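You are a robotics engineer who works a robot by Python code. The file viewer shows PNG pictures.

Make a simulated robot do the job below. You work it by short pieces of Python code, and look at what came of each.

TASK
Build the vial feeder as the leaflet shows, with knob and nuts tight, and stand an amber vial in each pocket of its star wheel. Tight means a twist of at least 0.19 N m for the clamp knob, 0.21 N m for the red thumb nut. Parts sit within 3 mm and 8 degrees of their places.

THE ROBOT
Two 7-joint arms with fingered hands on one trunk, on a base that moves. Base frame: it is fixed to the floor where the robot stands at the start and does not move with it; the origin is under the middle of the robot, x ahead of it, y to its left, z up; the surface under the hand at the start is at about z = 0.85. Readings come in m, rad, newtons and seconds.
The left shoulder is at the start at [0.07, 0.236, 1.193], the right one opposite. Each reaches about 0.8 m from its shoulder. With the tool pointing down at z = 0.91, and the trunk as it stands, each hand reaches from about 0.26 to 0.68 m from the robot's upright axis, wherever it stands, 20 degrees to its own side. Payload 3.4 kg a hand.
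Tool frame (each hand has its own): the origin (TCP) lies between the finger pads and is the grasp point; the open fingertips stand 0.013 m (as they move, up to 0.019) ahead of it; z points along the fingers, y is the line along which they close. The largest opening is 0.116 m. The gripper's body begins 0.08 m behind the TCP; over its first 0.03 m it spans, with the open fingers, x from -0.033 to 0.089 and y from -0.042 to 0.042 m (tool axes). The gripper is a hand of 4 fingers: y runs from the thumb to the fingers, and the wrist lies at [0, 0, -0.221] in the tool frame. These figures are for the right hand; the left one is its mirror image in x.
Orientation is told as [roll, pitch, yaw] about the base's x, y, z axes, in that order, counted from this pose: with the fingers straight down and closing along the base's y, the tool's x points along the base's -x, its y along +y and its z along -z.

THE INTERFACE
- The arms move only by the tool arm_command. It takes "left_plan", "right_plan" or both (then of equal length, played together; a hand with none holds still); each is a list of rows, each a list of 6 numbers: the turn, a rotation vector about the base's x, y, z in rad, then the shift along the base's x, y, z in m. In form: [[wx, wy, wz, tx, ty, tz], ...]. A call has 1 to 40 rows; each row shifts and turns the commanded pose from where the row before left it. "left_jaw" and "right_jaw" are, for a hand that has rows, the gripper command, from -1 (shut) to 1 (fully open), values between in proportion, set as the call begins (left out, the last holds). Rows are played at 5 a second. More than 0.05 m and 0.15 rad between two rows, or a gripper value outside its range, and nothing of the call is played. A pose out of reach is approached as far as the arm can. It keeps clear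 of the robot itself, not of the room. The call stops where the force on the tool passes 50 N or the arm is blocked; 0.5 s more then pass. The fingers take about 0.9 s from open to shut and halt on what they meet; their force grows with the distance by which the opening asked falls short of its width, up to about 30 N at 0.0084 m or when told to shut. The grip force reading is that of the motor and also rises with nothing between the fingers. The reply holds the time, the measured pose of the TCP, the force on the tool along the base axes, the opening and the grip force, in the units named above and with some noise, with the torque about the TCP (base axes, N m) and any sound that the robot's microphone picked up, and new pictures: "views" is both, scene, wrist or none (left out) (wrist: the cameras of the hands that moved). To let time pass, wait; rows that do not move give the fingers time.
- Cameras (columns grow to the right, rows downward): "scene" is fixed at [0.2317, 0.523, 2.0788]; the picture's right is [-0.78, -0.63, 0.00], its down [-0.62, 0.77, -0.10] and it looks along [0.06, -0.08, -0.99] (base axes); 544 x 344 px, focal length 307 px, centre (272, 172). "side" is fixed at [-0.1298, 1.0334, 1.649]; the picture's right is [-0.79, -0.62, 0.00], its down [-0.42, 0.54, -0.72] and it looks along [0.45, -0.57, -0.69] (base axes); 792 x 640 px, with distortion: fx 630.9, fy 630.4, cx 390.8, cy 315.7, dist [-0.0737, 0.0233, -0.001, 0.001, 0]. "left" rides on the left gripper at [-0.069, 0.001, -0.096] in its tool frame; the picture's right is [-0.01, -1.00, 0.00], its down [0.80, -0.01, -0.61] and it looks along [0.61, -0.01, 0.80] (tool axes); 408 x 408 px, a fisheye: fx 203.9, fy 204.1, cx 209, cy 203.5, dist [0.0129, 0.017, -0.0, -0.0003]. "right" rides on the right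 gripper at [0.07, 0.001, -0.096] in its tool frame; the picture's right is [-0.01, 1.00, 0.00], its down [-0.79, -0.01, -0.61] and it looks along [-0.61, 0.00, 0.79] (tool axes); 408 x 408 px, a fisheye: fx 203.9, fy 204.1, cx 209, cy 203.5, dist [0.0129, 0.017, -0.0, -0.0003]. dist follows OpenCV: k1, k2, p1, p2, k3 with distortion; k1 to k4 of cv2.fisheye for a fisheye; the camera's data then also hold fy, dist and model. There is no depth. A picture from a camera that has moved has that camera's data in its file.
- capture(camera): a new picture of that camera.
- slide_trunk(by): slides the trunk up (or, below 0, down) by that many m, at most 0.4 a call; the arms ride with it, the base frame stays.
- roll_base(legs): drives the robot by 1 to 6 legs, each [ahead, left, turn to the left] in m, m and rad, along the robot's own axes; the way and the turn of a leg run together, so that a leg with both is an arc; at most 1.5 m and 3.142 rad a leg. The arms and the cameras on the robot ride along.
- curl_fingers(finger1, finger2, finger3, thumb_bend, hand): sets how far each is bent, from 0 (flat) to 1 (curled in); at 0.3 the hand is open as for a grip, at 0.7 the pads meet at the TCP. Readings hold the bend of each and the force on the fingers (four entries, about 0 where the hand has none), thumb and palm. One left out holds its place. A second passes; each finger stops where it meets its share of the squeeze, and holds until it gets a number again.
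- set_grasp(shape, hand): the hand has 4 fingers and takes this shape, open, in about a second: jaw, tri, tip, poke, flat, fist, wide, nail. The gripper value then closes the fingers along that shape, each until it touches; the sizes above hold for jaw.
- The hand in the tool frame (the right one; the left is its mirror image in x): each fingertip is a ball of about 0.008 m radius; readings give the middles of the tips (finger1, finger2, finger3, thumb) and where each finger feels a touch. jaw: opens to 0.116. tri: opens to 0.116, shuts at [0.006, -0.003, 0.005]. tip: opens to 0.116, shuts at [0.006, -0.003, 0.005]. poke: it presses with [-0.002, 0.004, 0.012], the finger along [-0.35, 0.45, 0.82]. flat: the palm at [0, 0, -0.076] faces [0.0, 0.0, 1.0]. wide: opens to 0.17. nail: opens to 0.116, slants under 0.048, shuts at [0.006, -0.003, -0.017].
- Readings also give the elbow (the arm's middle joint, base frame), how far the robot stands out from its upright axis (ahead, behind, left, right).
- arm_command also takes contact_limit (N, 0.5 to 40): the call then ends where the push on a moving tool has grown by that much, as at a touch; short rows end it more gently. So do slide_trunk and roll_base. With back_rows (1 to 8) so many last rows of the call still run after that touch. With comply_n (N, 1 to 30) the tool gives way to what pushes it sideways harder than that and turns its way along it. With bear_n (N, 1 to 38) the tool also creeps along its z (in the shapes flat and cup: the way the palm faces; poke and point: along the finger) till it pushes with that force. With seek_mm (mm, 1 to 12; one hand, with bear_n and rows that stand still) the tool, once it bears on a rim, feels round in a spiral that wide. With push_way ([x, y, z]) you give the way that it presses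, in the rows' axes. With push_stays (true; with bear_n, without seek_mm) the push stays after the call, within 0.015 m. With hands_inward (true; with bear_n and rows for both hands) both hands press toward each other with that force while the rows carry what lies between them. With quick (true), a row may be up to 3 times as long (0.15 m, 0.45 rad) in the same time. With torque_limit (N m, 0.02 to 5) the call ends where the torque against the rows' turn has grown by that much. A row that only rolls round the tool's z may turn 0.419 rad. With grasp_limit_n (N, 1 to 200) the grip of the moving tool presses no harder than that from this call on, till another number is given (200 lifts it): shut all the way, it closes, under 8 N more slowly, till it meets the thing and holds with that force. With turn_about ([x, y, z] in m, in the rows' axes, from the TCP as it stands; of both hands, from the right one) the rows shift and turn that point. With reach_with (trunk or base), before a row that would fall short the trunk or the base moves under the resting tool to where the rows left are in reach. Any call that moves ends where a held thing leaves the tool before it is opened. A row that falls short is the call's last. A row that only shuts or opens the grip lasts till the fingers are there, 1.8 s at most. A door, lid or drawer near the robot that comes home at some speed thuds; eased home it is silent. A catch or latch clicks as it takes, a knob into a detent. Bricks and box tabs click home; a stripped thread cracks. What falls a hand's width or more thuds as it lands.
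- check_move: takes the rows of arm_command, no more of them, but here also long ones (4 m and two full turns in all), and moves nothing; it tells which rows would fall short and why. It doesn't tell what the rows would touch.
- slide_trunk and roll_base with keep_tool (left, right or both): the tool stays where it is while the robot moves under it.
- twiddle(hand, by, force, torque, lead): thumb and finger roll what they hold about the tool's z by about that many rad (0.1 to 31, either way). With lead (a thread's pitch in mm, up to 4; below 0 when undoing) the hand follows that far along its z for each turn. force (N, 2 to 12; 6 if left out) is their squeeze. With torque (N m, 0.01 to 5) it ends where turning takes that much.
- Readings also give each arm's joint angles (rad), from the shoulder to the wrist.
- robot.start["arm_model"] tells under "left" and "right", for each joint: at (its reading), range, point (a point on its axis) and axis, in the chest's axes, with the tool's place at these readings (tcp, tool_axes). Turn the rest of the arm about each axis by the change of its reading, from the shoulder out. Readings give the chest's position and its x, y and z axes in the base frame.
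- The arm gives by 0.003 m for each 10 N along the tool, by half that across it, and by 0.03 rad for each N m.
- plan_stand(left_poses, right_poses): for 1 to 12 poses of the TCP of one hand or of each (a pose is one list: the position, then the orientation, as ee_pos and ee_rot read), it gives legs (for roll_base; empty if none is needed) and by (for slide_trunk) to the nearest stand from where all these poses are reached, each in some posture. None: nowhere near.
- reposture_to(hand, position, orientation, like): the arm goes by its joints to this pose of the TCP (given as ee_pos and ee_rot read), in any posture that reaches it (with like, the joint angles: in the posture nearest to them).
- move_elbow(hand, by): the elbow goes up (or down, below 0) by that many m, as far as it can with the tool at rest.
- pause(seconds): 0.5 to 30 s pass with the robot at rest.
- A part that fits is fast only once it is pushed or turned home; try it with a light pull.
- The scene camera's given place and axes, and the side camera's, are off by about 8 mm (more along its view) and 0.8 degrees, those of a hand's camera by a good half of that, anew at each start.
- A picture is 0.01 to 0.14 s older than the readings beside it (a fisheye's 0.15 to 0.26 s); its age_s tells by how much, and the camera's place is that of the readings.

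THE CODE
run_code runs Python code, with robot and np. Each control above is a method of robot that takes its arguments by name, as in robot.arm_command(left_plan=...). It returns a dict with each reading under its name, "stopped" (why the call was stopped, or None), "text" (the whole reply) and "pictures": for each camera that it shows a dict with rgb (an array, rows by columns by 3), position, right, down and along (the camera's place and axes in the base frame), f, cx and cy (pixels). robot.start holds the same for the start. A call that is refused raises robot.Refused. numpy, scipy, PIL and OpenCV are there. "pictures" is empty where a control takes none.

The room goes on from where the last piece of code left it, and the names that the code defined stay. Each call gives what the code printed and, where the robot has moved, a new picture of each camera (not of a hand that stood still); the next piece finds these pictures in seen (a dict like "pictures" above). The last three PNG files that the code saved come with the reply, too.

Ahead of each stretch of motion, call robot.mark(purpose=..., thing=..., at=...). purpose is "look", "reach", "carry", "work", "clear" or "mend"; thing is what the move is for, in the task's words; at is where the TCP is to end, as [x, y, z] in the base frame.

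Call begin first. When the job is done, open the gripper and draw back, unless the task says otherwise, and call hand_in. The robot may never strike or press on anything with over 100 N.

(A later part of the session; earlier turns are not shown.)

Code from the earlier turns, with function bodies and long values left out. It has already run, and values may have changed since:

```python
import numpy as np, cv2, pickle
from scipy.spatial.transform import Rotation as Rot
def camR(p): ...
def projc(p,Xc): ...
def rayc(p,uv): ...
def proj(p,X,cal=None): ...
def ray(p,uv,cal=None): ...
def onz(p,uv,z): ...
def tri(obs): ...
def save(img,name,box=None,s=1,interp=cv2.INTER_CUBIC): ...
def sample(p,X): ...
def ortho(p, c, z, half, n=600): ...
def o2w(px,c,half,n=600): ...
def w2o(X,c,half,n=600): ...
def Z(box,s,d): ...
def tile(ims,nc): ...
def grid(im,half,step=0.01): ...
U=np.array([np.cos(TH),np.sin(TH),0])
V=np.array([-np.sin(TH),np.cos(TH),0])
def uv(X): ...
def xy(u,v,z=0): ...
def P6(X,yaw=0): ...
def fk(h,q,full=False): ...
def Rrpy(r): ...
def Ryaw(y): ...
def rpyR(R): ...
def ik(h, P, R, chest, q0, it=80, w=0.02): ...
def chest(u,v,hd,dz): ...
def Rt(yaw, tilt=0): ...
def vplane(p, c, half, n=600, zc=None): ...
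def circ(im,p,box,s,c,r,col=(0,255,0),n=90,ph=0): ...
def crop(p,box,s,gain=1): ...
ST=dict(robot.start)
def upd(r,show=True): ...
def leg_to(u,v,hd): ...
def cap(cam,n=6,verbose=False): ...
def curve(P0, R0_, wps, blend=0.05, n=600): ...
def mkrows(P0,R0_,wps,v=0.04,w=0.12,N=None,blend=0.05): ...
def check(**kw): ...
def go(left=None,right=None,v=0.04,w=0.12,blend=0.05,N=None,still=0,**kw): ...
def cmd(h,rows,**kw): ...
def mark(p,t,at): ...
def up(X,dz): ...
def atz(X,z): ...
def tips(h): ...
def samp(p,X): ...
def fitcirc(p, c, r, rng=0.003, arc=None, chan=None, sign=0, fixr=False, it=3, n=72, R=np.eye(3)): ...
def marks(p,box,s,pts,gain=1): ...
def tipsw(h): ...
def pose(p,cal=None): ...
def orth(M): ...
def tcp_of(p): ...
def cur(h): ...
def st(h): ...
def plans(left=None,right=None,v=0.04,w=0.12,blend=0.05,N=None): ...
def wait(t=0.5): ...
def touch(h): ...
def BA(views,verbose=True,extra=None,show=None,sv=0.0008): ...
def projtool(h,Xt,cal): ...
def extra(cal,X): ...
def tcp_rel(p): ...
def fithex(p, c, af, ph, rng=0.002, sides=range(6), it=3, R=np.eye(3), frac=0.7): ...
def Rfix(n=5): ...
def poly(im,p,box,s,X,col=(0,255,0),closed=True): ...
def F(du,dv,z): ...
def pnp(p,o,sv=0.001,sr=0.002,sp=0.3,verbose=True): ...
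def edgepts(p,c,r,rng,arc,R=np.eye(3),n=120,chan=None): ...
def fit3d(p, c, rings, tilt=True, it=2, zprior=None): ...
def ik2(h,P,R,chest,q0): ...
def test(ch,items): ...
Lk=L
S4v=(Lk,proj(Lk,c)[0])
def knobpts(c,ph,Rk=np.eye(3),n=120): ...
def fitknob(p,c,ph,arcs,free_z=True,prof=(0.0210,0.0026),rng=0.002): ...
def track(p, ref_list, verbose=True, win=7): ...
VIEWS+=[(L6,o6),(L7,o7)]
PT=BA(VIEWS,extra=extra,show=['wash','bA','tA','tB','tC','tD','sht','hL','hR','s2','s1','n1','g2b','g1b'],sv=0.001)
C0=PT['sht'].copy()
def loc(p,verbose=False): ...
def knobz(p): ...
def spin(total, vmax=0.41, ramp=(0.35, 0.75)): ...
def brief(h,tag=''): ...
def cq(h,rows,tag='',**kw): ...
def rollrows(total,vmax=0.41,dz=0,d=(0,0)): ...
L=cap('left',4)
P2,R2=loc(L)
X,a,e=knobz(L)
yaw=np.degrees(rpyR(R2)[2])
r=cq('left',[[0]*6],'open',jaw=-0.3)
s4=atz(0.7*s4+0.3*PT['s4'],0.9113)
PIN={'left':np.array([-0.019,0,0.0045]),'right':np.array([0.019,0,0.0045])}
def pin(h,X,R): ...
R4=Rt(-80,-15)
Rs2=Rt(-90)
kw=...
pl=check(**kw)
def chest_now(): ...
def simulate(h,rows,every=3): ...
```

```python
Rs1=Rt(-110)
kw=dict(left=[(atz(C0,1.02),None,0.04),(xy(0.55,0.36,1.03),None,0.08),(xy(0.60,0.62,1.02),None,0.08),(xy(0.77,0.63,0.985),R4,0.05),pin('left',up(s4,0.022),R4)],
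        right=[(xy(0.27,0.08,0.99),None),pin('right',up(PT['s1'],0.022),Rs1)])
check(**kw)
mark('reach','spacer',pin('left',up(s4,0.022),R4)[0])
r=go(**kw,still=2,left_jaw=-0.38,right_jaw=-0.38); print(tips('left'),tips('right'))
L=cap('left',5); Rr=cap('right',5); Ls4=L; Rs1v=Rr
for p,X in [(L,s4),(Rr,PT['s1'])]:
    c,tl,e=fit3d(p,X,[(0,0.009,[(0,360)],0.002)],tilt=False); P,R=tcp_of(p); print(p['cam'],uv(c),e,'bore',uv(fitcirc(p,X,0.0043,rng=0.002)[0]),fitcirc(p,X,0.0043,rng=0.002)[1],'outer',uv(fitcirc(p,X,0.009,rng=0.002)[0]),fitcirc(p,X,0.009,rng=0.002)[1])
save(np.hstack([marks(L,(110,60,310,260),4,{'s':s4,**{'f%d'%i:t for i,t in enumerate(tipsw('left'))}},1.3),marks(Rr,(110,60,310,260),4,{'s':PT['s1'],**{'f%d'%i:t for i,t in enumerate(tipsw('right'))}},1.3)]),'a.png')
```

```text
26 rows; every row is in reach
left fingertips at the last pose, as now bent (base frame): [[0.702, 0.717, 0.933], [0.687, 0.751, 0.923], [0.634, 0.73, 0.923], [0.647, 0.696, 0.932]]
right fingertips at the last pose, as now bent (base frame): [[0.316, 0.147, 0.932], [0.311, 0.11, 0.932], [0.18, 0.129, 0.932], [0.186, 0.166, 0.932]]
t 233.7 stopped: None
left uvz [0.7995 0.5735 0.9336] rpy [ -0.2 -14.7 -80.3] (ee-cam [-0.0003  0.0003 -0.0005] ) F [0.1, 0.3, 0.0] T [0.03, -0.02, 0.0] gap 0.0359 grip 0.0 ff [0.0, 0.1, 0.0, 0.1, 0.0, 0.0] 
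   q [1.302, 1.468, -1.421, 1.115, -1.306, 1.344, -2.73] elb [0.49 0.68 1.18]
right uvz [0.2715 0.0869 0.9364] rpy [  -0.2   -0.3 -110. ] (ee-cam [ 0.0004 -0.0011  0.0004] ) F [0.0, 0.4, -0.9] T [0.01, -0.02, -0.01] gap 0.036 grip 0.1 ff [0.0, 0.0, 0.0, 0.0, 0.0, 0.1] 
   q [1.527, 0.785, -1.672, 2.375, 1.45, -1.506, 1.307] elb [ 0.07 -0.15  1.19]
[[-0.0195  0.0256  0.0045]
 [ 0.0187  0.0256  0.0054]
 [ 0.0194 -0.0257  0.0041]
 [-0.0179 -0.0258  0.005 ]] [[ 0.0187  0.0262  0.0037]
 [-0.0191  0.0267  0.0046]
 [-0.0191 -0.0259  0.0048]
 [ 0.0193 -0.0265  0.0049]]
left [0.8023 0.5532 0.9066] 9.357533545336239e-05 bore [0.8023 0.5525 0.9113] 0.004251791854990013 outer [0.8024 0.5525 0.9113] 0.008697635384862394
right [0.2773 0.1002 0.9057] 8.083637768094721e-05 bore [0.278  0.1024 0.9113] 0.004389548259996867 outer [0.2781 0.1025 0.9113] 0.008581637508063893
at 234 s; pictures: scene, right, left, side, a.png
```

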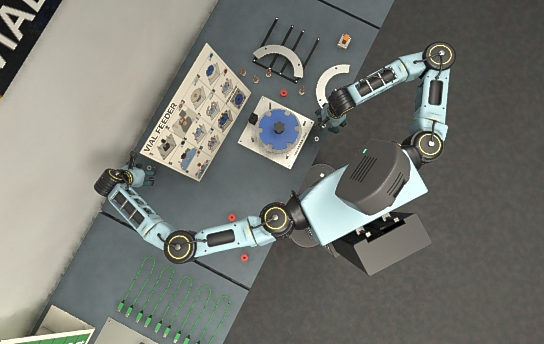

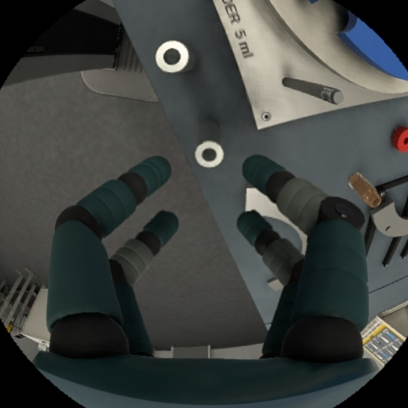

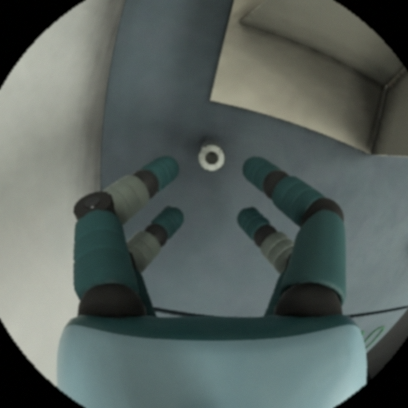

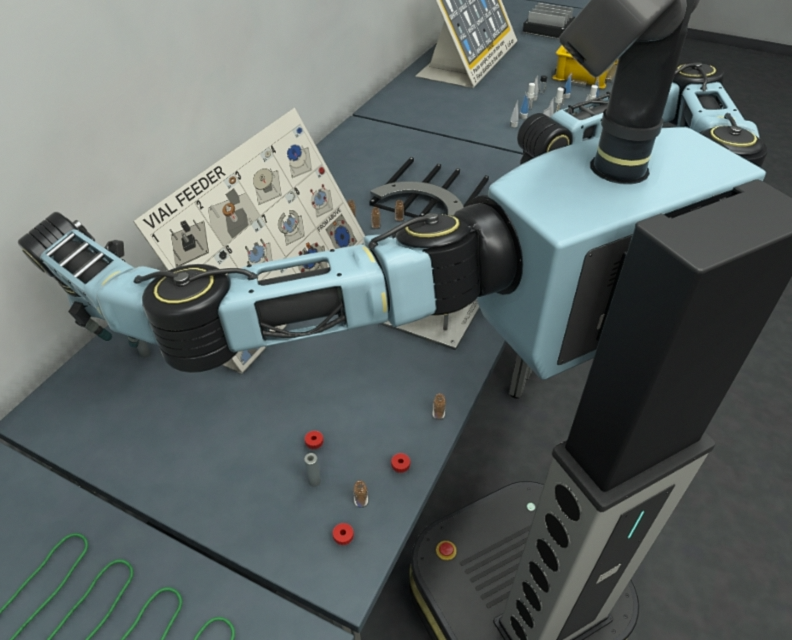

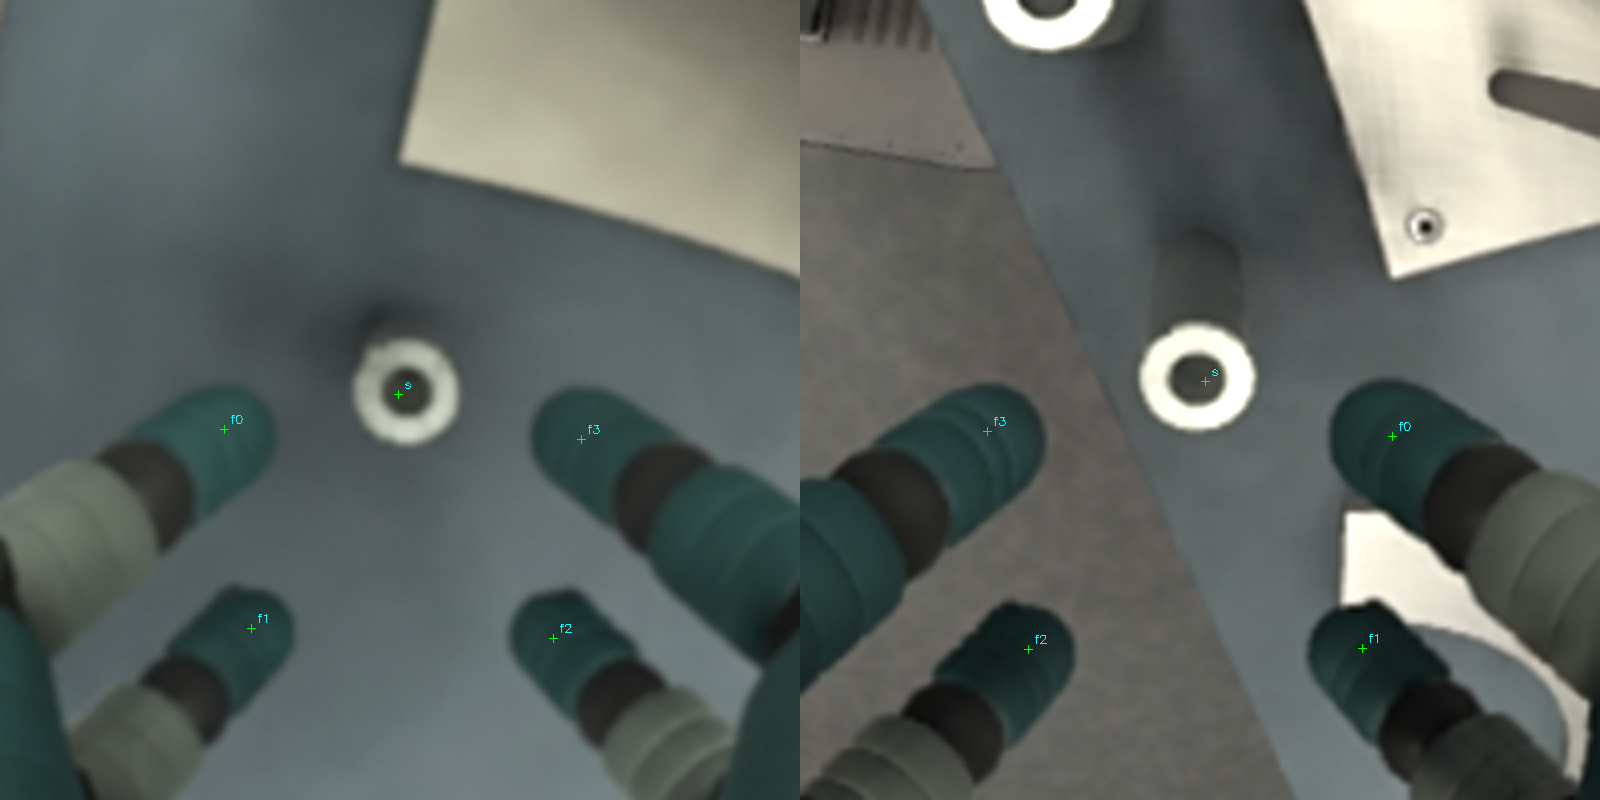

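```python
cL=fitcirc(Ls4,s4,0.0043,rng=0.002)[0]; cR=fitcirc(Rs1v,PT['s1'],0.0043,rng=0.002)[0]
mark('reach','spacer',pin('left',up(cL,-0.007),R4)[0])
r=go(left=[pin('left',up(cL,-0.007),R4)],right=[pin('right',up(cR,-0.007),Rs1)],v=0.015,still=1)
L=cap('left',3); Rr=cap('right',3)
for p,X in [(L,cL),(Rr,cR)]:
    P,R=tcp_of(p); c=fitcirc(p,X,0.0043,rng=0.002); print(p['cam'],'in tool',R.T@(up(c[0],-0.007)-P),c[1],fitcirc(p,c[0],0.0087,rng=0.002)[1])
```

```text
t 235.0 stopped: None
left uvz [0.8003 0.5704 0.9031] rpy [ -0.1 -15.2 -80.3] (ee-cam [-0.0001  0.0001  0.0003] ) F [0.0, -0.5, 1.1] T [0.01, 0.06, 0.02] gap 0.0359 grip 0.0 ff [0.0, 0.0, 0.0, 0.0, 0.0, 0.0] 
   q [1.236, 1.442, -1.445, 1.082, -1.257, 1.26, -2.766] elb [0.49 0.68 1.18]
right uvz [0.2722 0.0835 0.9106] rpy [   0.1   -0.1 -110. ] (ee-cam [-0.0004 -0.0007 -0.0008] ) F [-0.2, 0.7, 0.6] T [0.01, -0.01, 0.01] gap 0.036 grip 0.1 ff [0.0, 0.0, 0.0, 0.0, 0.0, 0.0] 
   q [1.471, 0.794, -1.723, 2.358, 1.356, -1.461, 1.293] elb [ 0.07 -0.14  1.17]
left in tool [-0.019  -0.0005  0.0039] 0.004293422556070457 0.008683530677839816
right in tool [ 0.0189 -0.0003  0.0063] 0.004532265235953739 0.008695112651450699
at 235 s; pictures: scene, right, left, side
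```

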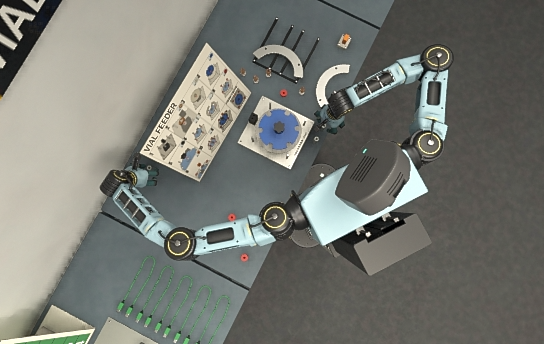

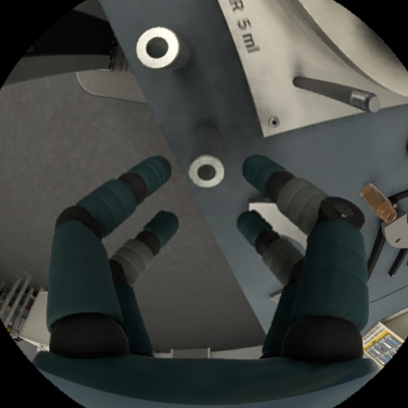

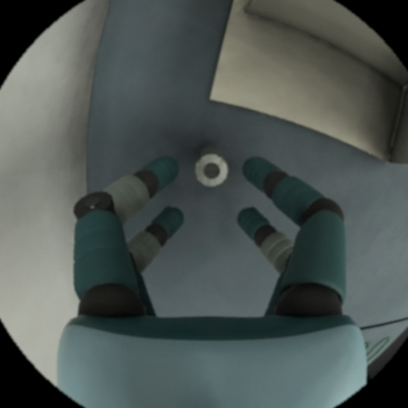

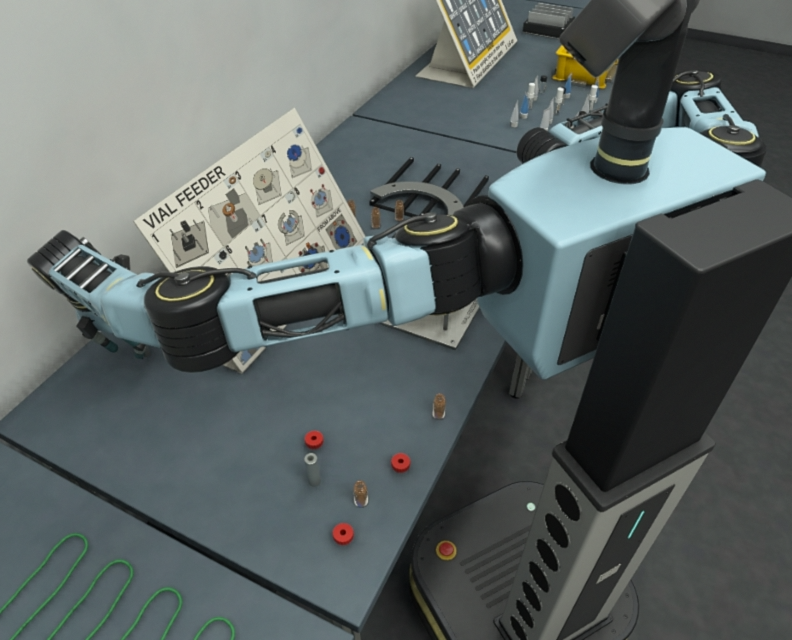

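```python
r=upd(robot.arm_command(left_plan=[[0]*6],right_plan=[[0]*6],left_jaw=-0.82,right_jaw=-0.82,grasp_limit_n=8))
for h in ['left','right']: brief(h); print(tips(h),r.get(h+'_touch'))
```

```text
t 236.3 stopped: None
 t 236.3 stop  z 0.9033 q7 -2.765 F [-0.5, 0.3, -0.5] T [-0.03, 0.01, -0.02] gap 0.0138 grip 7.6 ff [7.1, 0.1, 0.0, 0.0, 7.1, 0.1] 
[[-0.0189  0.0139  0.0047]
 [ 0.0195  0.0058  0.0013]
 [ 0.019  -0.0073  0.0008]
 [-0.0188 -0.0136  0.004 ]] [[-0.0179, 0.0092, 0.004], None, None, [-0.018, -0.0084, 0.0043]]
 t 236.3 stop  z 0.9098 q7 1.293 F [-0.5, 0.0, -0.4] T [-0.04, -0.01, 0.0] gap 0.0146 grip 6.8 ff [6.0, 0.0, 0.0, 0.0, 6.1, 0.0] 
[[ 0.0186  0.0141  0.0041]
 [-0.0191  0.0072  0.0008]
 [-0.0196 -0.0064  0.0007]
 [ 0.0196 -0.0154  0.0035]] [[0.0197, 0.0097, 0.0041], None, None, [0.02, -0.0084, 0.0044]]
at 236 s; pictures: scene, right, left, side
```

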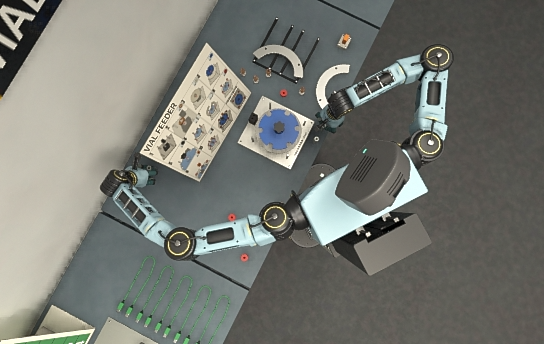

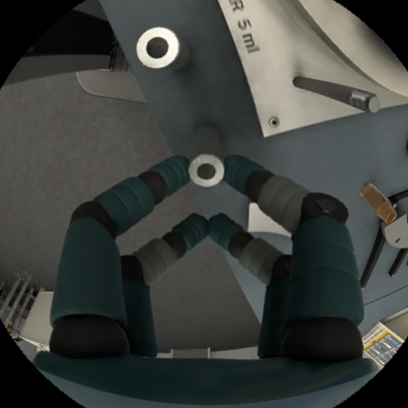

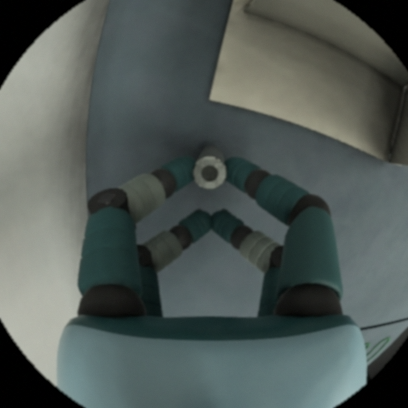

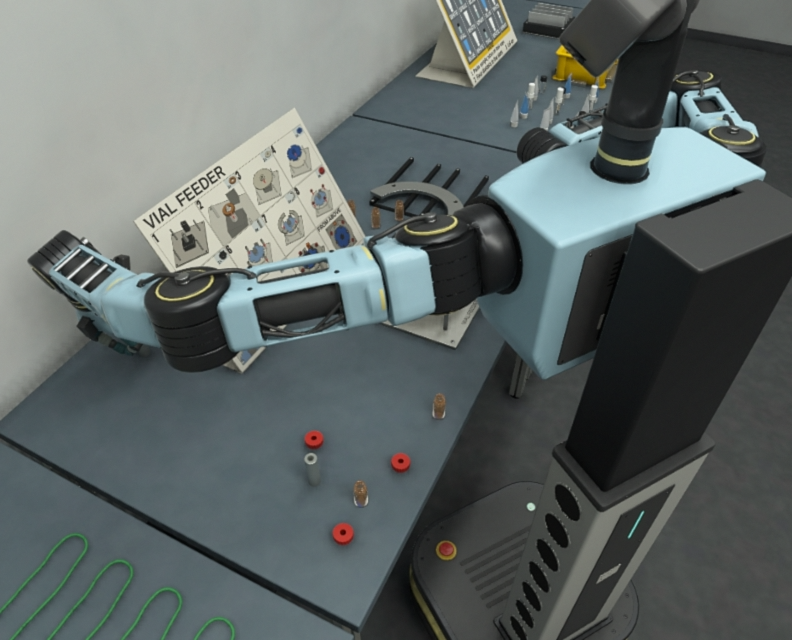

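```python
RD=Rt(-135,-15); RA=Rt(-45)
tD,tA,tB,tC=[PT['t'+a].copy() for a in 'DABC']
PL,RL=cur('left'); PR,RR=cur('right')
kw=dict(left=[(up(PL,0.035),None,0.02),(xy(0.77,0.635,0.995),R4,0.05),(xy(0.60,0.62,1.03),R4,0.08),(xy(0.55,0.42,1.03),None,0.08),(pin('left',atz(tD,1.02),RD)[0],RD,0.02),pin('left',atz(tD,0.995),RD)],
        right=[(atz(PR,1.015),Rs1,0.03),(pin('right',atz(tA,1.02),RA)[0],RA,0.02),pin('right',atz(tA,0.997),RA)])
pl=check(**kw); simulate('left',pl['left_plan'],4)
mark('carry','spacer',pin('left',atz(tD,0.995),RD)[0])
r=go(**kw,v=0.035,still=2)
for h in ['left','right']: print(tips(h),r.get(h+'_touch'),r.get(h+'_mean force'))
L=cap('left',5); Rr=cap('right',5)
ks=['tA','tB','tC','tD','bA','bD','hL','hR','pFL','pFR','n1','r4','r3','r1','g1b','g1a','lfL']
save(marks(L,(40,0,380,280),4,{k:PT[k] for k in ks},1.2),'a.png'); save(marks(Rr,(40,0,380,280),4,{k:PT[k] for k in ks},1.2),'b.png')
```

```text
21 rows; every row is in reach
left fingertips at the last pose, as now bent (base frame): [[0.449, 0.365, 0.995], [0.463, 0.4, 0.988], [0.452, 0.407, 0.988], [0.426, 0.381, 0.995]]
right fingertips at the last pose, as now bent (base frame): [[0.475, 0.231, 0.996], [0.503, 0.205, 0.999], [0.495, 0.193, 0.999], [0.459, 0.207, 0.996]]
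0 tcp [0.8   0.57  0.913] wr [0.791 0.627 1.127] elb [0.49 0.68 1.18] q [ 1.25  1.43 -1.44  1.07 -1.27  1.29 -2.76] 0.0
4 tcp [0.725 0.631 1.004] wr [0.715 0.687 1.218] elb [0.42 0.74 1.21] q [ 1.36  1.82 -1.35  1.46 -1.29  1.48 -2.69] 0.0
8 tcp [0.596 0.58  1.029] wr [0.591 0.637 1.243] elb [0.32 0.77 1.22] q [ 1.43  2.19 -1.34  2.1  -1.23  1.47 -2.5 ] 0.0
12 tcp [0.563 0.471 1.03 ] wr [0.577 0.526 1.244] elb [0.38 0.76 1.21] q [ 1.43  1.95 -1.29  2.27 -1.23  1.48 -2.42] 0.0
16 tcp [0.535 0.36  1.025] wr [0.567 0.407 1.239] elb [0.48 0.7  1.2 ] q [ 1.43  1.52 -1.27  2.25 -1.29  1.51 -2.34] 0.0
20 tcp [0.518 0.288 0.994] wr [0.558 0.329 1.208] elb [0.53 0.63 1.18] q [ 1.39  1.22 -1.33  2.16 -1.4   1.48 -2.36] 0.0
t 241.9 stopped: None
left uvz [0.5169 0.2887 0.994 ] rpy [   0.4  -15.1 -134.9] (ee-cam [ 0.0011 -0.0008 -0.0001] ) F [0.2, -0.1, -1.1] T [0.0, 0.02, -0.02] gap 0.0137 grip 8.1 ff [6.9, 0.0, 0.0, 0.0, 6.9, 0.0] 
   q [1.41, 1.239, -1.358, 2.182, -1.401, 1.457, -2.353] elb [0.52 0.64 1.18]
right uvz [0.5176 0.1068 1.0016] rpy [  0.2   0.6 -44.8] (ee-cam [ 0.0005 -0.0017 -0.0011] ) F [0.2, -0.3, -0.1] T [0.01, -0.05, 0.05] gap 0.0133 grip 3.3 ff [3.0, 0.0, 0.1, 0.0, 3.1, 0.0] 
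   q [1.597, 0.021, -1.524, 1.183, 1.585, -1.621, -0.262] elb [ 0.24 -0.02  1.21]
[[-0.0189  0.0139  0.0047]
 [ 0.0195  0.0058  0.0013]
 [ 0.019  -0.0073  0.0008]
 [-0.0188 -0.0136  0.004 ]] [[-0.018, 0.0095, 0.0043], None, None, [-0.0182, -0.0074, 0.0043]] [0.1, -0.1, -0.52]
[[ 0.0185  0.0157  0.0037]
 [-0.0189  0.0079  0.0026]
 [-0.0189 -0.0081  0.0022]
 [ 0.0196 -0.0154  0.0035]] [[0.0204, 0.0096, 0.0045], None, None, [0.0194, -0.0089, 0.0042]] [0.08, -0.2, -0.52]
at 242 s; pictures: scene, right, left, side, a.png, b.png
```

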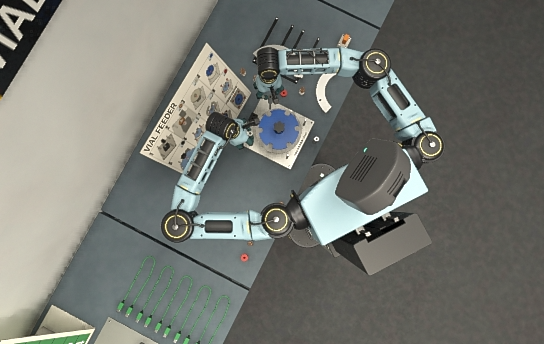

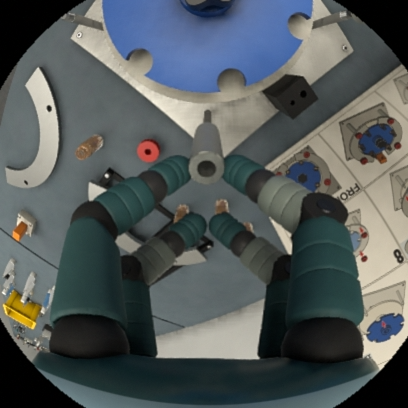

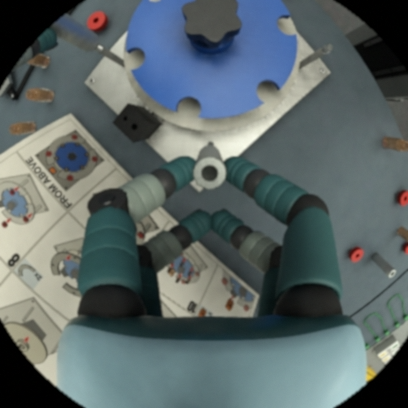

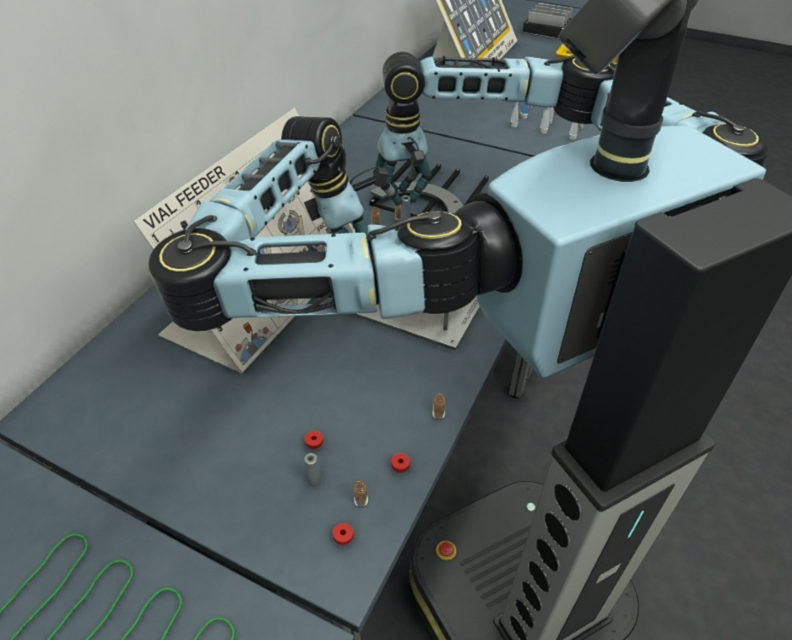

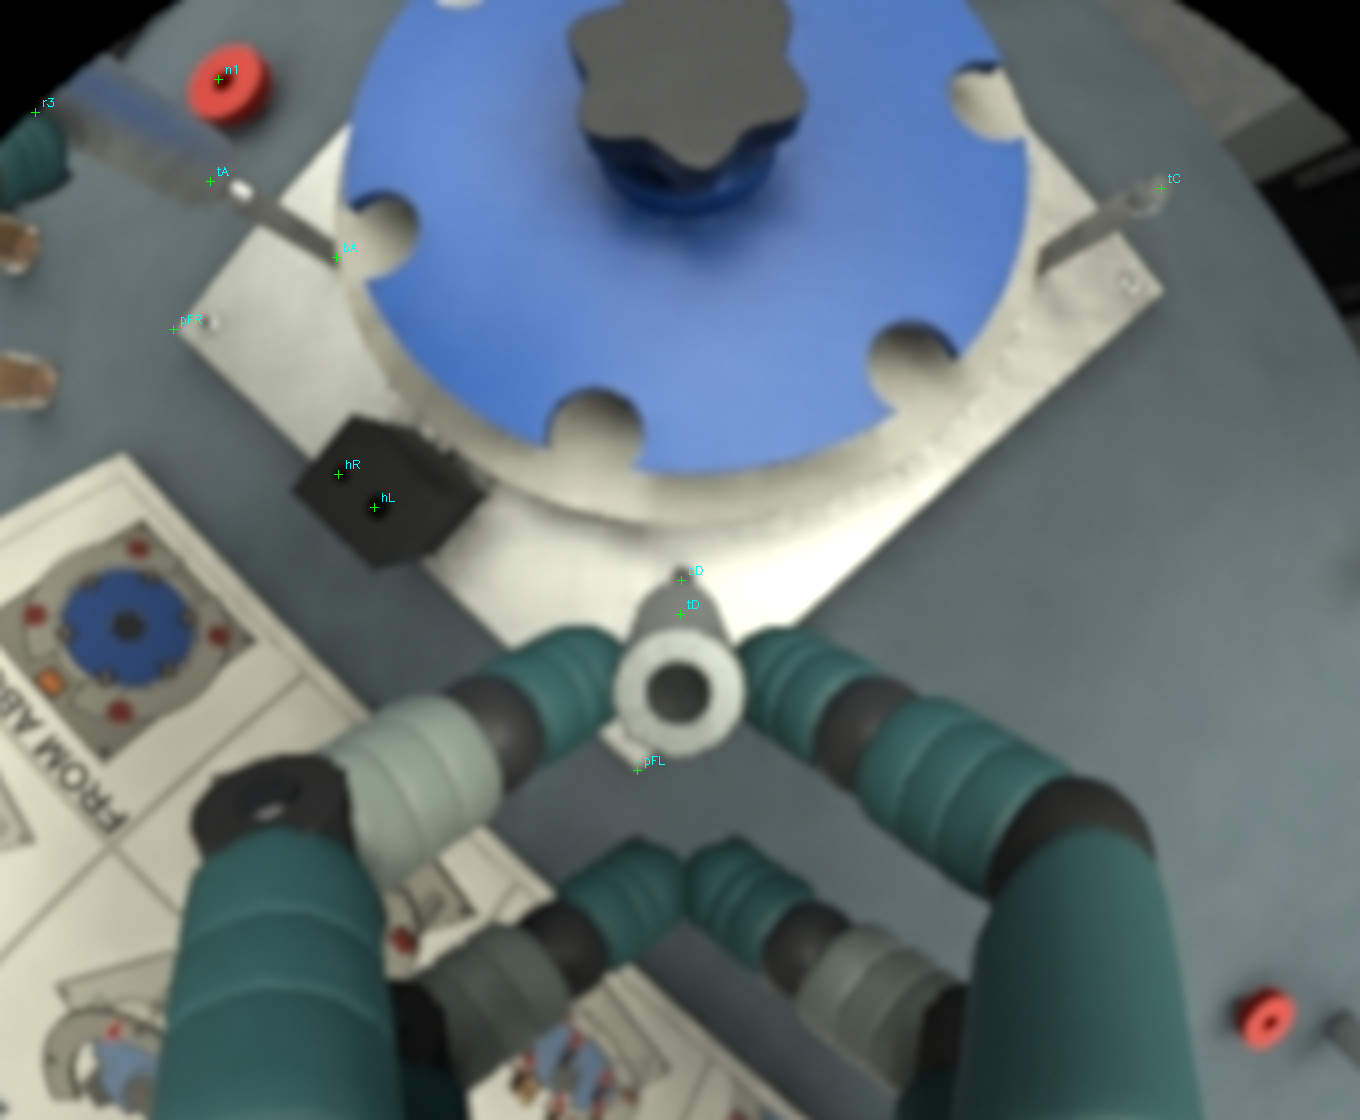

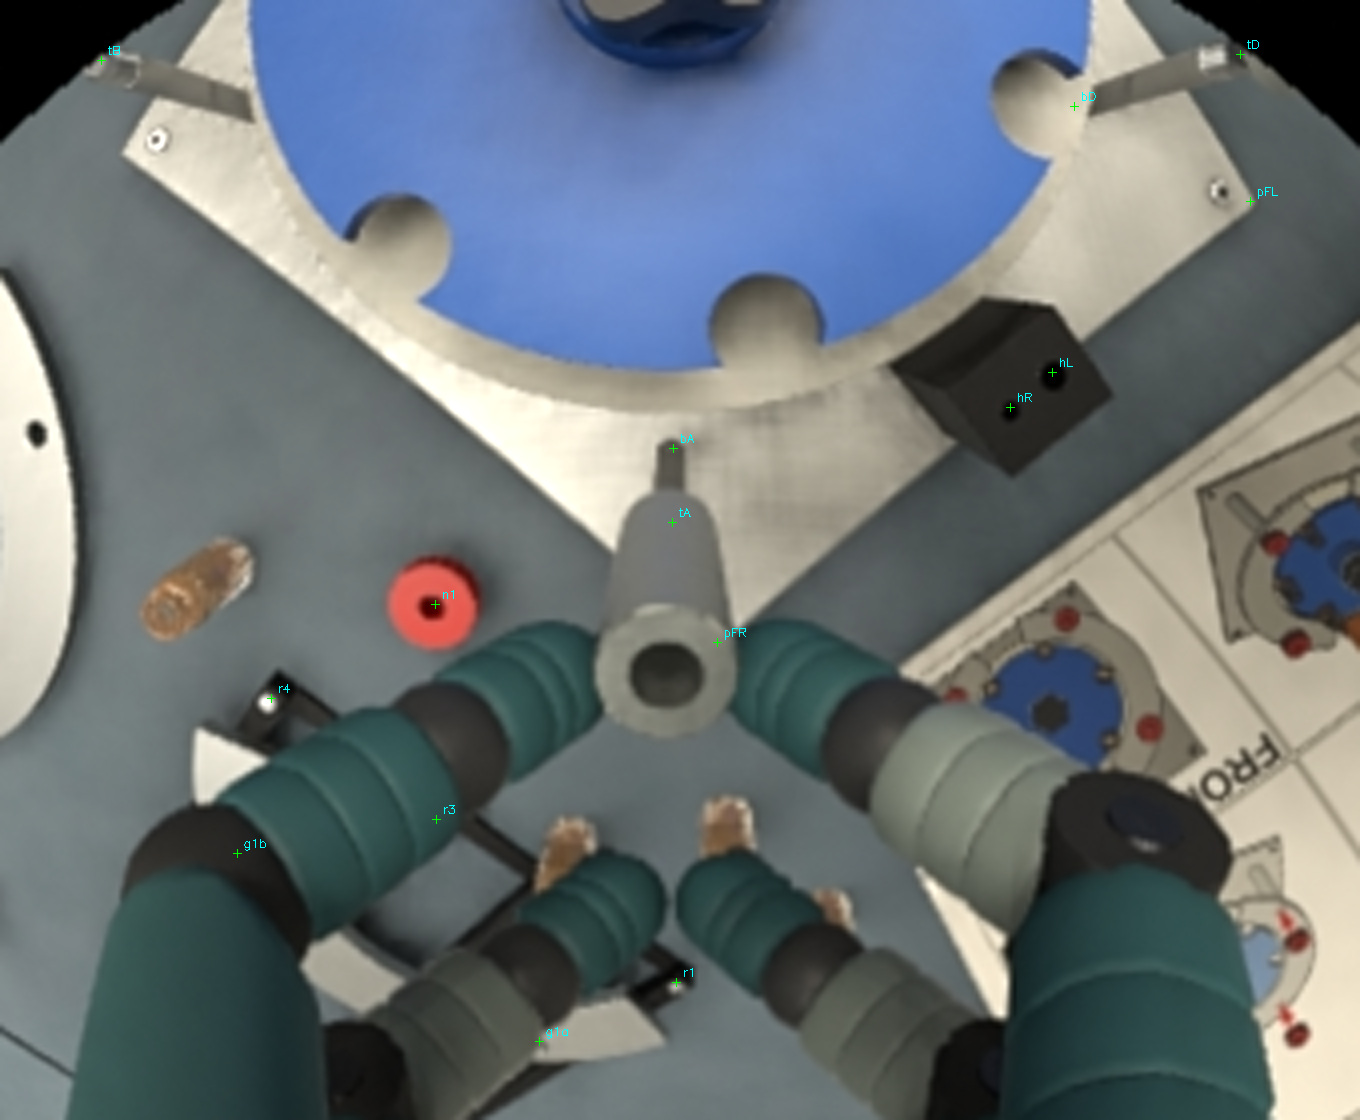

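```python
oL=Z((40,0),4,dict(hR=(339,474),hL=(376,508),pFR=(173,331),n1=(222,83),pNL=(1164,291),n2=(1269,1021)))
oR=Z((40,0),4,dict(hR=(1010,411),hL=(1053,377),pFL=(1253,205),pNR=(122,153),n1=(431,607),r4=(266,703),g2b=(37,433),r1=(675,985),bA=(670,452)))
VIEWS+=[(L,oL),(Rr,oR)]
L8,R8=L,Rr
PT=BA(VIEWS,extra=extra,show=['tA','tB','tC','tD','sht','hL','hR','s2','n1','g2b','g1b'],sv=0.001); C0=PT['sht'].copy(); tD,tA,tB,tC=[PT['t'+a].copy() for a in 'DABC']
SL=0.0595
def spacer(p,depth,arcw=70):
    h=p['cam']; P,R=tcp_rel(p); top=up(P+R@PIN[h],depth)
    top,rr,e=fitcirc(p,top,0.0043,rng=0.002); t=pose(p)[1]; a=np.degrees(np.arctan2(*(t-top)[1::-1]))
    bot,_,e2=fitcirc(p,up(top,-SL),0.0087,rng=0.0025,arc=[(a-arcw,a-28),(a-10,a+10),(a+28,a+arcw)],fixr=True)
    return top,bot,e,e2
ims=[]
for p,dep,t in [(L,0.0075,tD),(Rr,0.0052,tA)]:
    top,bot,e,e2=spacer(p,dep); print(p['cam'],'top',uv(top),'bot',uv(bot),e,e2,'stud',uv(t),'d',uv(t-bot))
    box=(175,100,245,200); im=crop(p,box,10,1.2); circ(im,p,box,10,top,0.0087); circ(im,p,box,10,bot,0.0087,(255,0,0)); circ(im,p,box,10,t,0.004,(0,255,255)); circ(im,p,box,10,atz(t,0.8585),0.004,(0,255,255)); ims.append(im)
save(np.hstack(ims),'a.png')
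```

```text
scene [ 0.0015  0.0038 -0.0026 -0.0009  0.0084  0.0027] +- [0.0045 0.004  0.002  0.0031 0.0036 0.0018]
side [ 0.0027 -0.0092  0.0016 -0.0035 -0.0008  0.0035] +- [0.0019 0.0018 0.0017 0.0014 0.0016 0.0015]
left [ 0.0009  0.0002 -0.0033  0.0086 -0.0117  0.0029] +- [0.0004 0.0005 0.001  0.0014 0.0013 0.0015]
right [ 0.0003 -0.0026  0.0077  0.0011  0.0007 -0.0028] +- [0.0007 0.0009 0.001  0.0015 0.0016 0.0017]
 view 2 right [-0.0002  0.      0.0002 -0.0001 -0.0006 -0.0023] rms 0.2
 view 3 left [-0.0002  0.     -0.0009  0.0017 -0.0001  0.0003] rms 0.18
 view 4 right [-0.001   0.0002 -0.0002  0.0005 -0.0006  0.0025] rms 0.18
 view 5 left [ 0.0009 -0.0001  0.0002  0.0006 -0.0004  0.0004] rms 0.24
 view 6 left [-0.0002  0.      0.0005  0.0001 -0.0002  0.0002] rms 0.14
 view 7 right [ 0.0008  0.0003 -0.0002 -0.0009  0.0006  0.0007] rms 0.26
 view 8 left [-0.0009  0.0001 -0.0002 -0.0002 -0.0002 -0.0016] rms 0.18
 view 9 left [ 0.0003 -0.0005  0.0001 -0.0006  0.0009 -0.0001] rms 0.14
 view 10 left [ 0.0006 -0.0005  0.0008 -0.0018  0.0001 -0.0003] rms 0.33
 view 11 left [ 0.0001  0.0005 -0.0008  0.0009 -0.0007  0.0012] rms 0.24
 view 12 right [ 0.0003 -0.0008  0.0006  0.0005  0.0008 -0.0012] rms 0.2
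tA [0.4681 0.2215 0.934 ] [0.5035 0.1211 0.934 ] +- [0.0005 0.0005 0.001 ]
tB [0.3183 0.1906 0.934 ] [0.3506 0.1215 0.934 ] +- [0.0005 0.0005 0.001 ]
tC [0.2874 0.3405 0.9339] [0.351  0.2745 0.9339] +- [0.0005 0.0005 0.0011]
tD [0.4372 0.3714 0.9342] [0.5039 0.2741 0.9342] +- [0.0005 0.0005 0.001 ]
sht [0.3778 0.281  0.948 ] [0.4273 0.1978 0.948 ] +- [0.0004 0.0004 0.0011]
hL [0.4859 0.3094 0.9137] [0.5389 0.2035 0.9137] +- [0.0005 0.0005 0.0011]
hR [0.4885 0.2968 0.9137] [0.5389 0.1906 0.9137] +- [0.0005 0.0005 0.0011]
s2 [0.2422 0.2167 0.9111] [0.2814 0.1625 0.9111] +- [0.0006 0.0006 0.0011]
n1 [0.4646 0.1375 0.8644] [0.4829 0.0396 0.8644] +- [0.0006 0.0006 0.0011]
g2b [0.3298 0.0654 0.8589] [ 0.3362 -0.0035  0.8589] +- [0.0006 0.0006 0.0011]
g1b [0.4891 0.0067 0.8714] [ 0.4801 -0.0935  0.8714] +- [0.0008 0.0007 0.0012]
left top [0.5047 0.2757 1.003 ] bot [0.5047 0.2746 0.9435] 1.9847413922046298e-05 0.00011805102275781743 stud [0.5039 0.2741 0.9342] d [-0.0008 -0.0005 -0.0093]
right top [0.5024 0.1221 1.0015] bot [0.5028 0.1218 0.942 ] 4.7789754699718856e-05 4.053246340990444e-05 stud [0.5035 0.1211 0.934 ] d [ 0.0008 -0.0007 -0.008 ]
at 242 s; pictures: a.png
```

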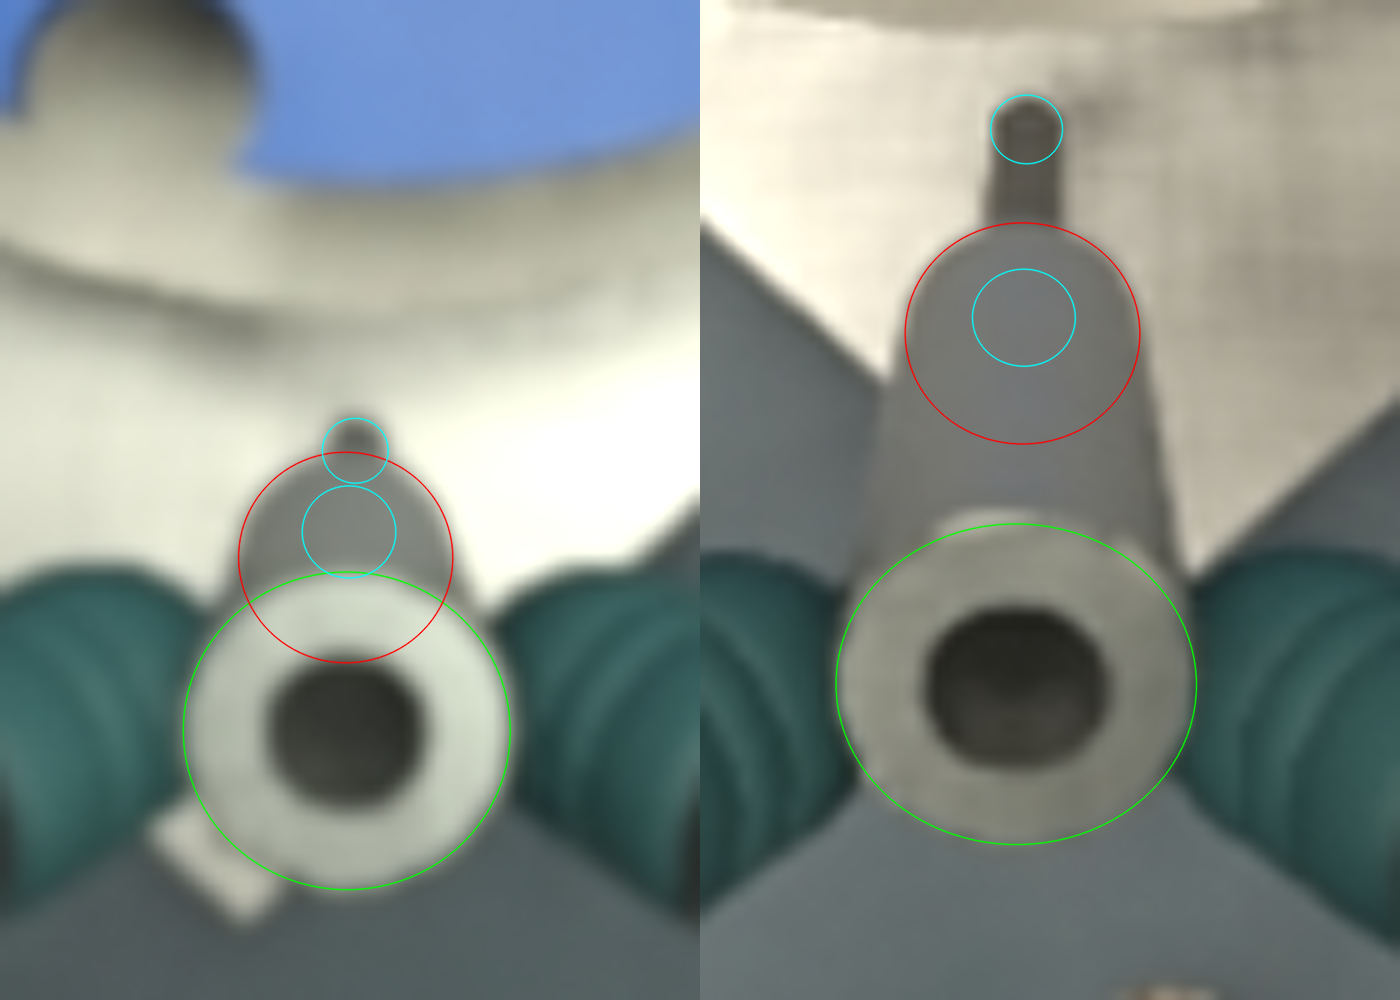

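```python
def down(d,steps): 
    rows=[[0,0,0,0,0,-s] for s in steps]; rows[0][3]=float(d[0]); rows[0][4]=float(d[1]); return rows
steps=[0.004]+[0.0025]*5+[0.005]*13+[0.002]*4
dL=U*-0.0008+V*-0.0006; dR=U*0.0008+V*-0.0007
mark('carry','spacer',pin('left',atz(tD,0.9105),RD)[0])
sr=list(steps); sr[0]=0.003
r=upd(robot.arm_command(left_plan=down(dL,steps),right_plan=down(dR,sr),contact_limit=3))
for h in ['left','right']: st(h); print(tips(h),r.get(h+'_touch'))
```

```text
t 247.0 stopped: stopped in row 23 (right hand): the force on the tool changed by as much as was asked; the commanded pose now lies on the row's line, as far along as the tool got
left uvz [0.5159 0.288  0.9115] rpy [   0.4  -15.1 -134.8] (ee-cam [ 0.0016 -0.0014 -0.0024] ) F [-0.2, -2.0, 0.4] T [-0.01, 0.0, 0.0] gap 0.0132 grip 8.0 ff [8.1, 0.0, 0.0, 0.0, 6.7, 0.0] 
   q [1.248, 1.223, -1.464, 2.15, -1.585, 1.274, -2.391] elb [0.52 0.63 1.16]
[[-0.0195  0.0147  0.0037]
 [ 0.0195  0.0058  0.0013]
 [ 0.019  -0.0073  0.0008]
 [-0.0188 -0.0136  0.004 ]] [[-0.0199, 0.0089, 0.0039], None, None, [-0.0182, -0.0077, 0.0036]]
right uvz [0.5187 0.1054 0.9167] rpy [  0.2   0.8 -44.7] (ee-cam [ 0.0001  0.0006 -0.0003] ) F [1.5, -0.8, 1.7] T [0.02, -0.01, -0.02] gap 0.0122 grip 4.6 ff [4.5, 0.0, 0.0, 0.0, 4.2, 0.0] 
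   q [1.48, 0.007, -1.635, 1.154, 1.524, -1.47, -0.274] elb [ 0.24 -0.02  1.17]
[[ 0.0192  0.0144  0.0048]
 [-0.0181  0.0072  0.0019]
 [-0.0195 -0.0066  0.002 ]
 [ 0.0177 -0.015   0.0035]] [[0.0198, 0.008, 0.0051], None, None, [0.0203, -0.0094, 0.004]]
at 247 s; pictures: scene, right, left, side
```

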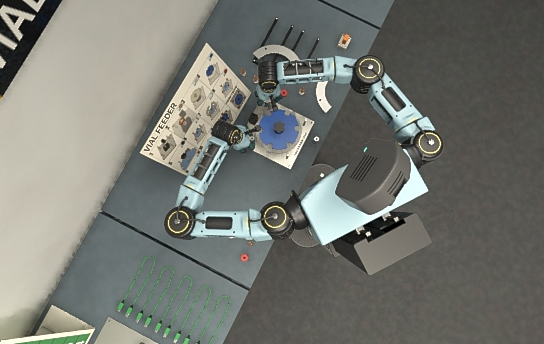

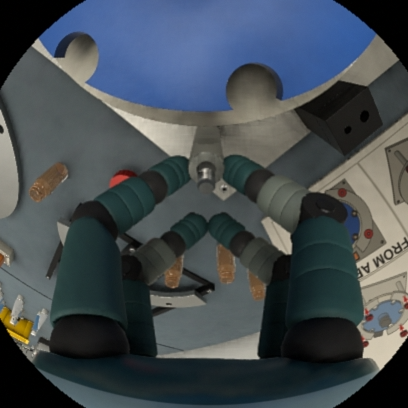

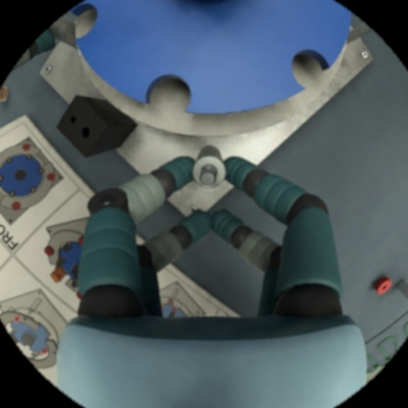

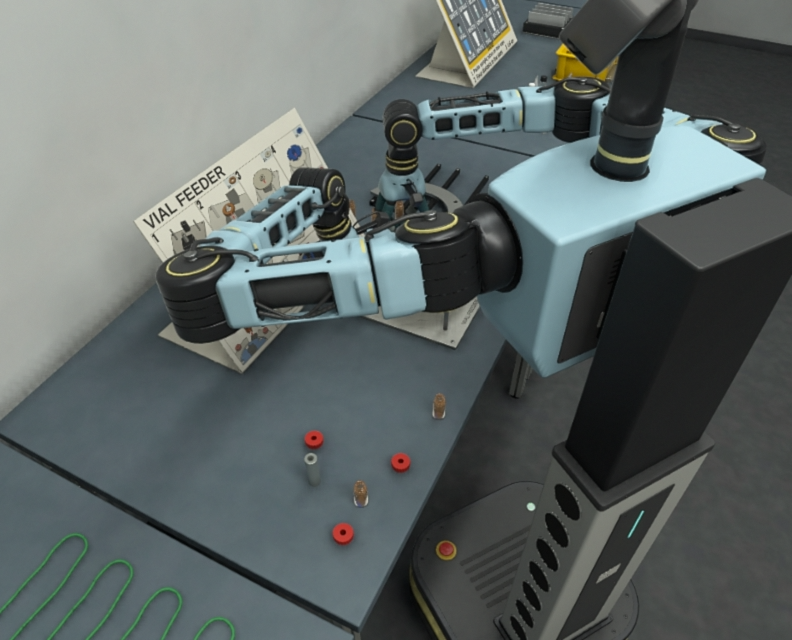

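```python
mark('clear','spacer',cur('right')[0])
r=upd(robot.arm_command(left_plan=[[0]*6],right_plan=[[0]*6],left_jaw=-0.38,right_jaw=-0.38))
PL,RL=cur('left'); PR,RR=cur('right'); s2=PT['s2'].copy(); Rs2=Rt(-165)
kw=dict(left=[(atz(PL,0.99),RL,0.03),(xy(0.55,0.42,1.0),None,0.08),(xy(0.55,0.62,1.0),Rt(-60))],
        right=[(atz(PR,0.985),RR,0.03),(xy(0.36,0.09,0.99),None,0.06),(pin('right',atz(s2,0.975),Rs2)[0],Rs2,0.02),pin('right',up(s2,0.02),Rs2)])
pl=check(**kw); simulate('right',pl['right_plan'],5)
mark('reach','spacer',pin('right',up(s2,0.02),Rs2)[0])
r=go(**kw,still=2)
Rr=cap('right',5); cR=fitcirc(Rr,s2,0.0043,rng=0.002); print(uv(cR[0]),cR[1:],uv(s2),fitcirc(Rr,s2,0.0087,rng=0.002))
```

```text
t 248.4 stopped: None
24 rows; every row is in reach
left fingertips at the last pose, as now bent (base frame): [[0.445, 0.722, 0.992], [0.419, 0.75, 0.992], [0.381, 0.716, 0.992], [0.405, 0.688, 0.993]]
right fingertips at the last pose, as now bent (base frame): [[0.253, 0.193, 0.931], [0.219, 0.176, 0.931], [0.196, 0.222, 0.931], [0.229, 0.239, 0.932]]
0 tcp [0.518 0.106 0.926] wr [0.519 0.104 1.147] elb [ 0.24 -0.02  1.17] q [ 1.49  0.   -1.63  1.15  1.53 -1.48 -0.28] 0.0
5 tcp [0.467 0.101 0.987] wr [0.467 0.099 1.208] elb [ 0.21 -0.06  1.2 ] q [ 1.58  0.2  -1.56  1.5   1.59 -1.58  0.23] 0.0
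10 tcp [0.399 0.095 0.989] wr [0.399 0.094 1.21 ] elb [ 0.17 -0.1   1.2 ] q [ 1.59  0.42 -1.55  1.85  1.6  -1.59  0.91] 0.0
15 tcp [0.333 0.111 0.987] wr [0.333 0.11  1.208] elb [ 0.14 -0.12  1.2 ] q [ 1.58  0.55 -1.55  2.14  1.6  -1.58  1.62] 0.0
20 tcp [0.276 0.148 0.981] wr [0.276 0.148 1.202] elb [ 0.13 -0.12  1.2 ] q [ 1.58  0.55 -1.56  2.37  1.58 -1.58  2.39] 0.0
23 tcp [0.263 0.158 0.936] wr [0.263 0.158 1.157] elb [ 0.14 -0.12  1.18] q [ 1.5   0.54 -1.68  2.4   1.42 -1.52  2.55] 0.0
t 253.9 stopped: None
left uvz [0.5511 0.6184 0.9978] rpy [  0.  -0. -60.] (ee-cam [-0.0006 -0.0004 -0.0006] ) F [-0.3, 0.6, -0.6] T [-0.02, 0.03, 0.0] gap 0.0364 grip 0.0 ff [0.0, 0.0, 0.0, 0.1, 0.1, 0.0] 
   q [1.368, 2.316, -1.382, 2.299, -1.443, 1.508, -1.988] elb [0.29 0.77 1.24]
right uvz [0.264  0.1576 0.9359] rpy [  -0.3   -0.3 -165. ] (ee-cam [-0.0009 -0.0015 -0.    ] ) F [-0.1, -0.3, 0.5] T [0.01, -0.01, -0.04] gap 0.0361 grip 0.0 ff [0.0, 0.0, 0.1, 0.0, 0.0, 0.0] 
   q [1.534, 0.538, -1.698, 2.4, 1.447, -1.494, 2.541] elb [ 0.13 -0.12  1.18]
[0.2821 0.1618 0.9111] (np.float64(0.004475569357053134), 5.925966160211715e-05) [0.2814 0.1625 0.9111] (array([0.2434, 0.2164, 0.9111]), np.float64(0.008711953133193756), 0.00011580435847124808)
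at 254 s; pictures: scene, right, left, side
```

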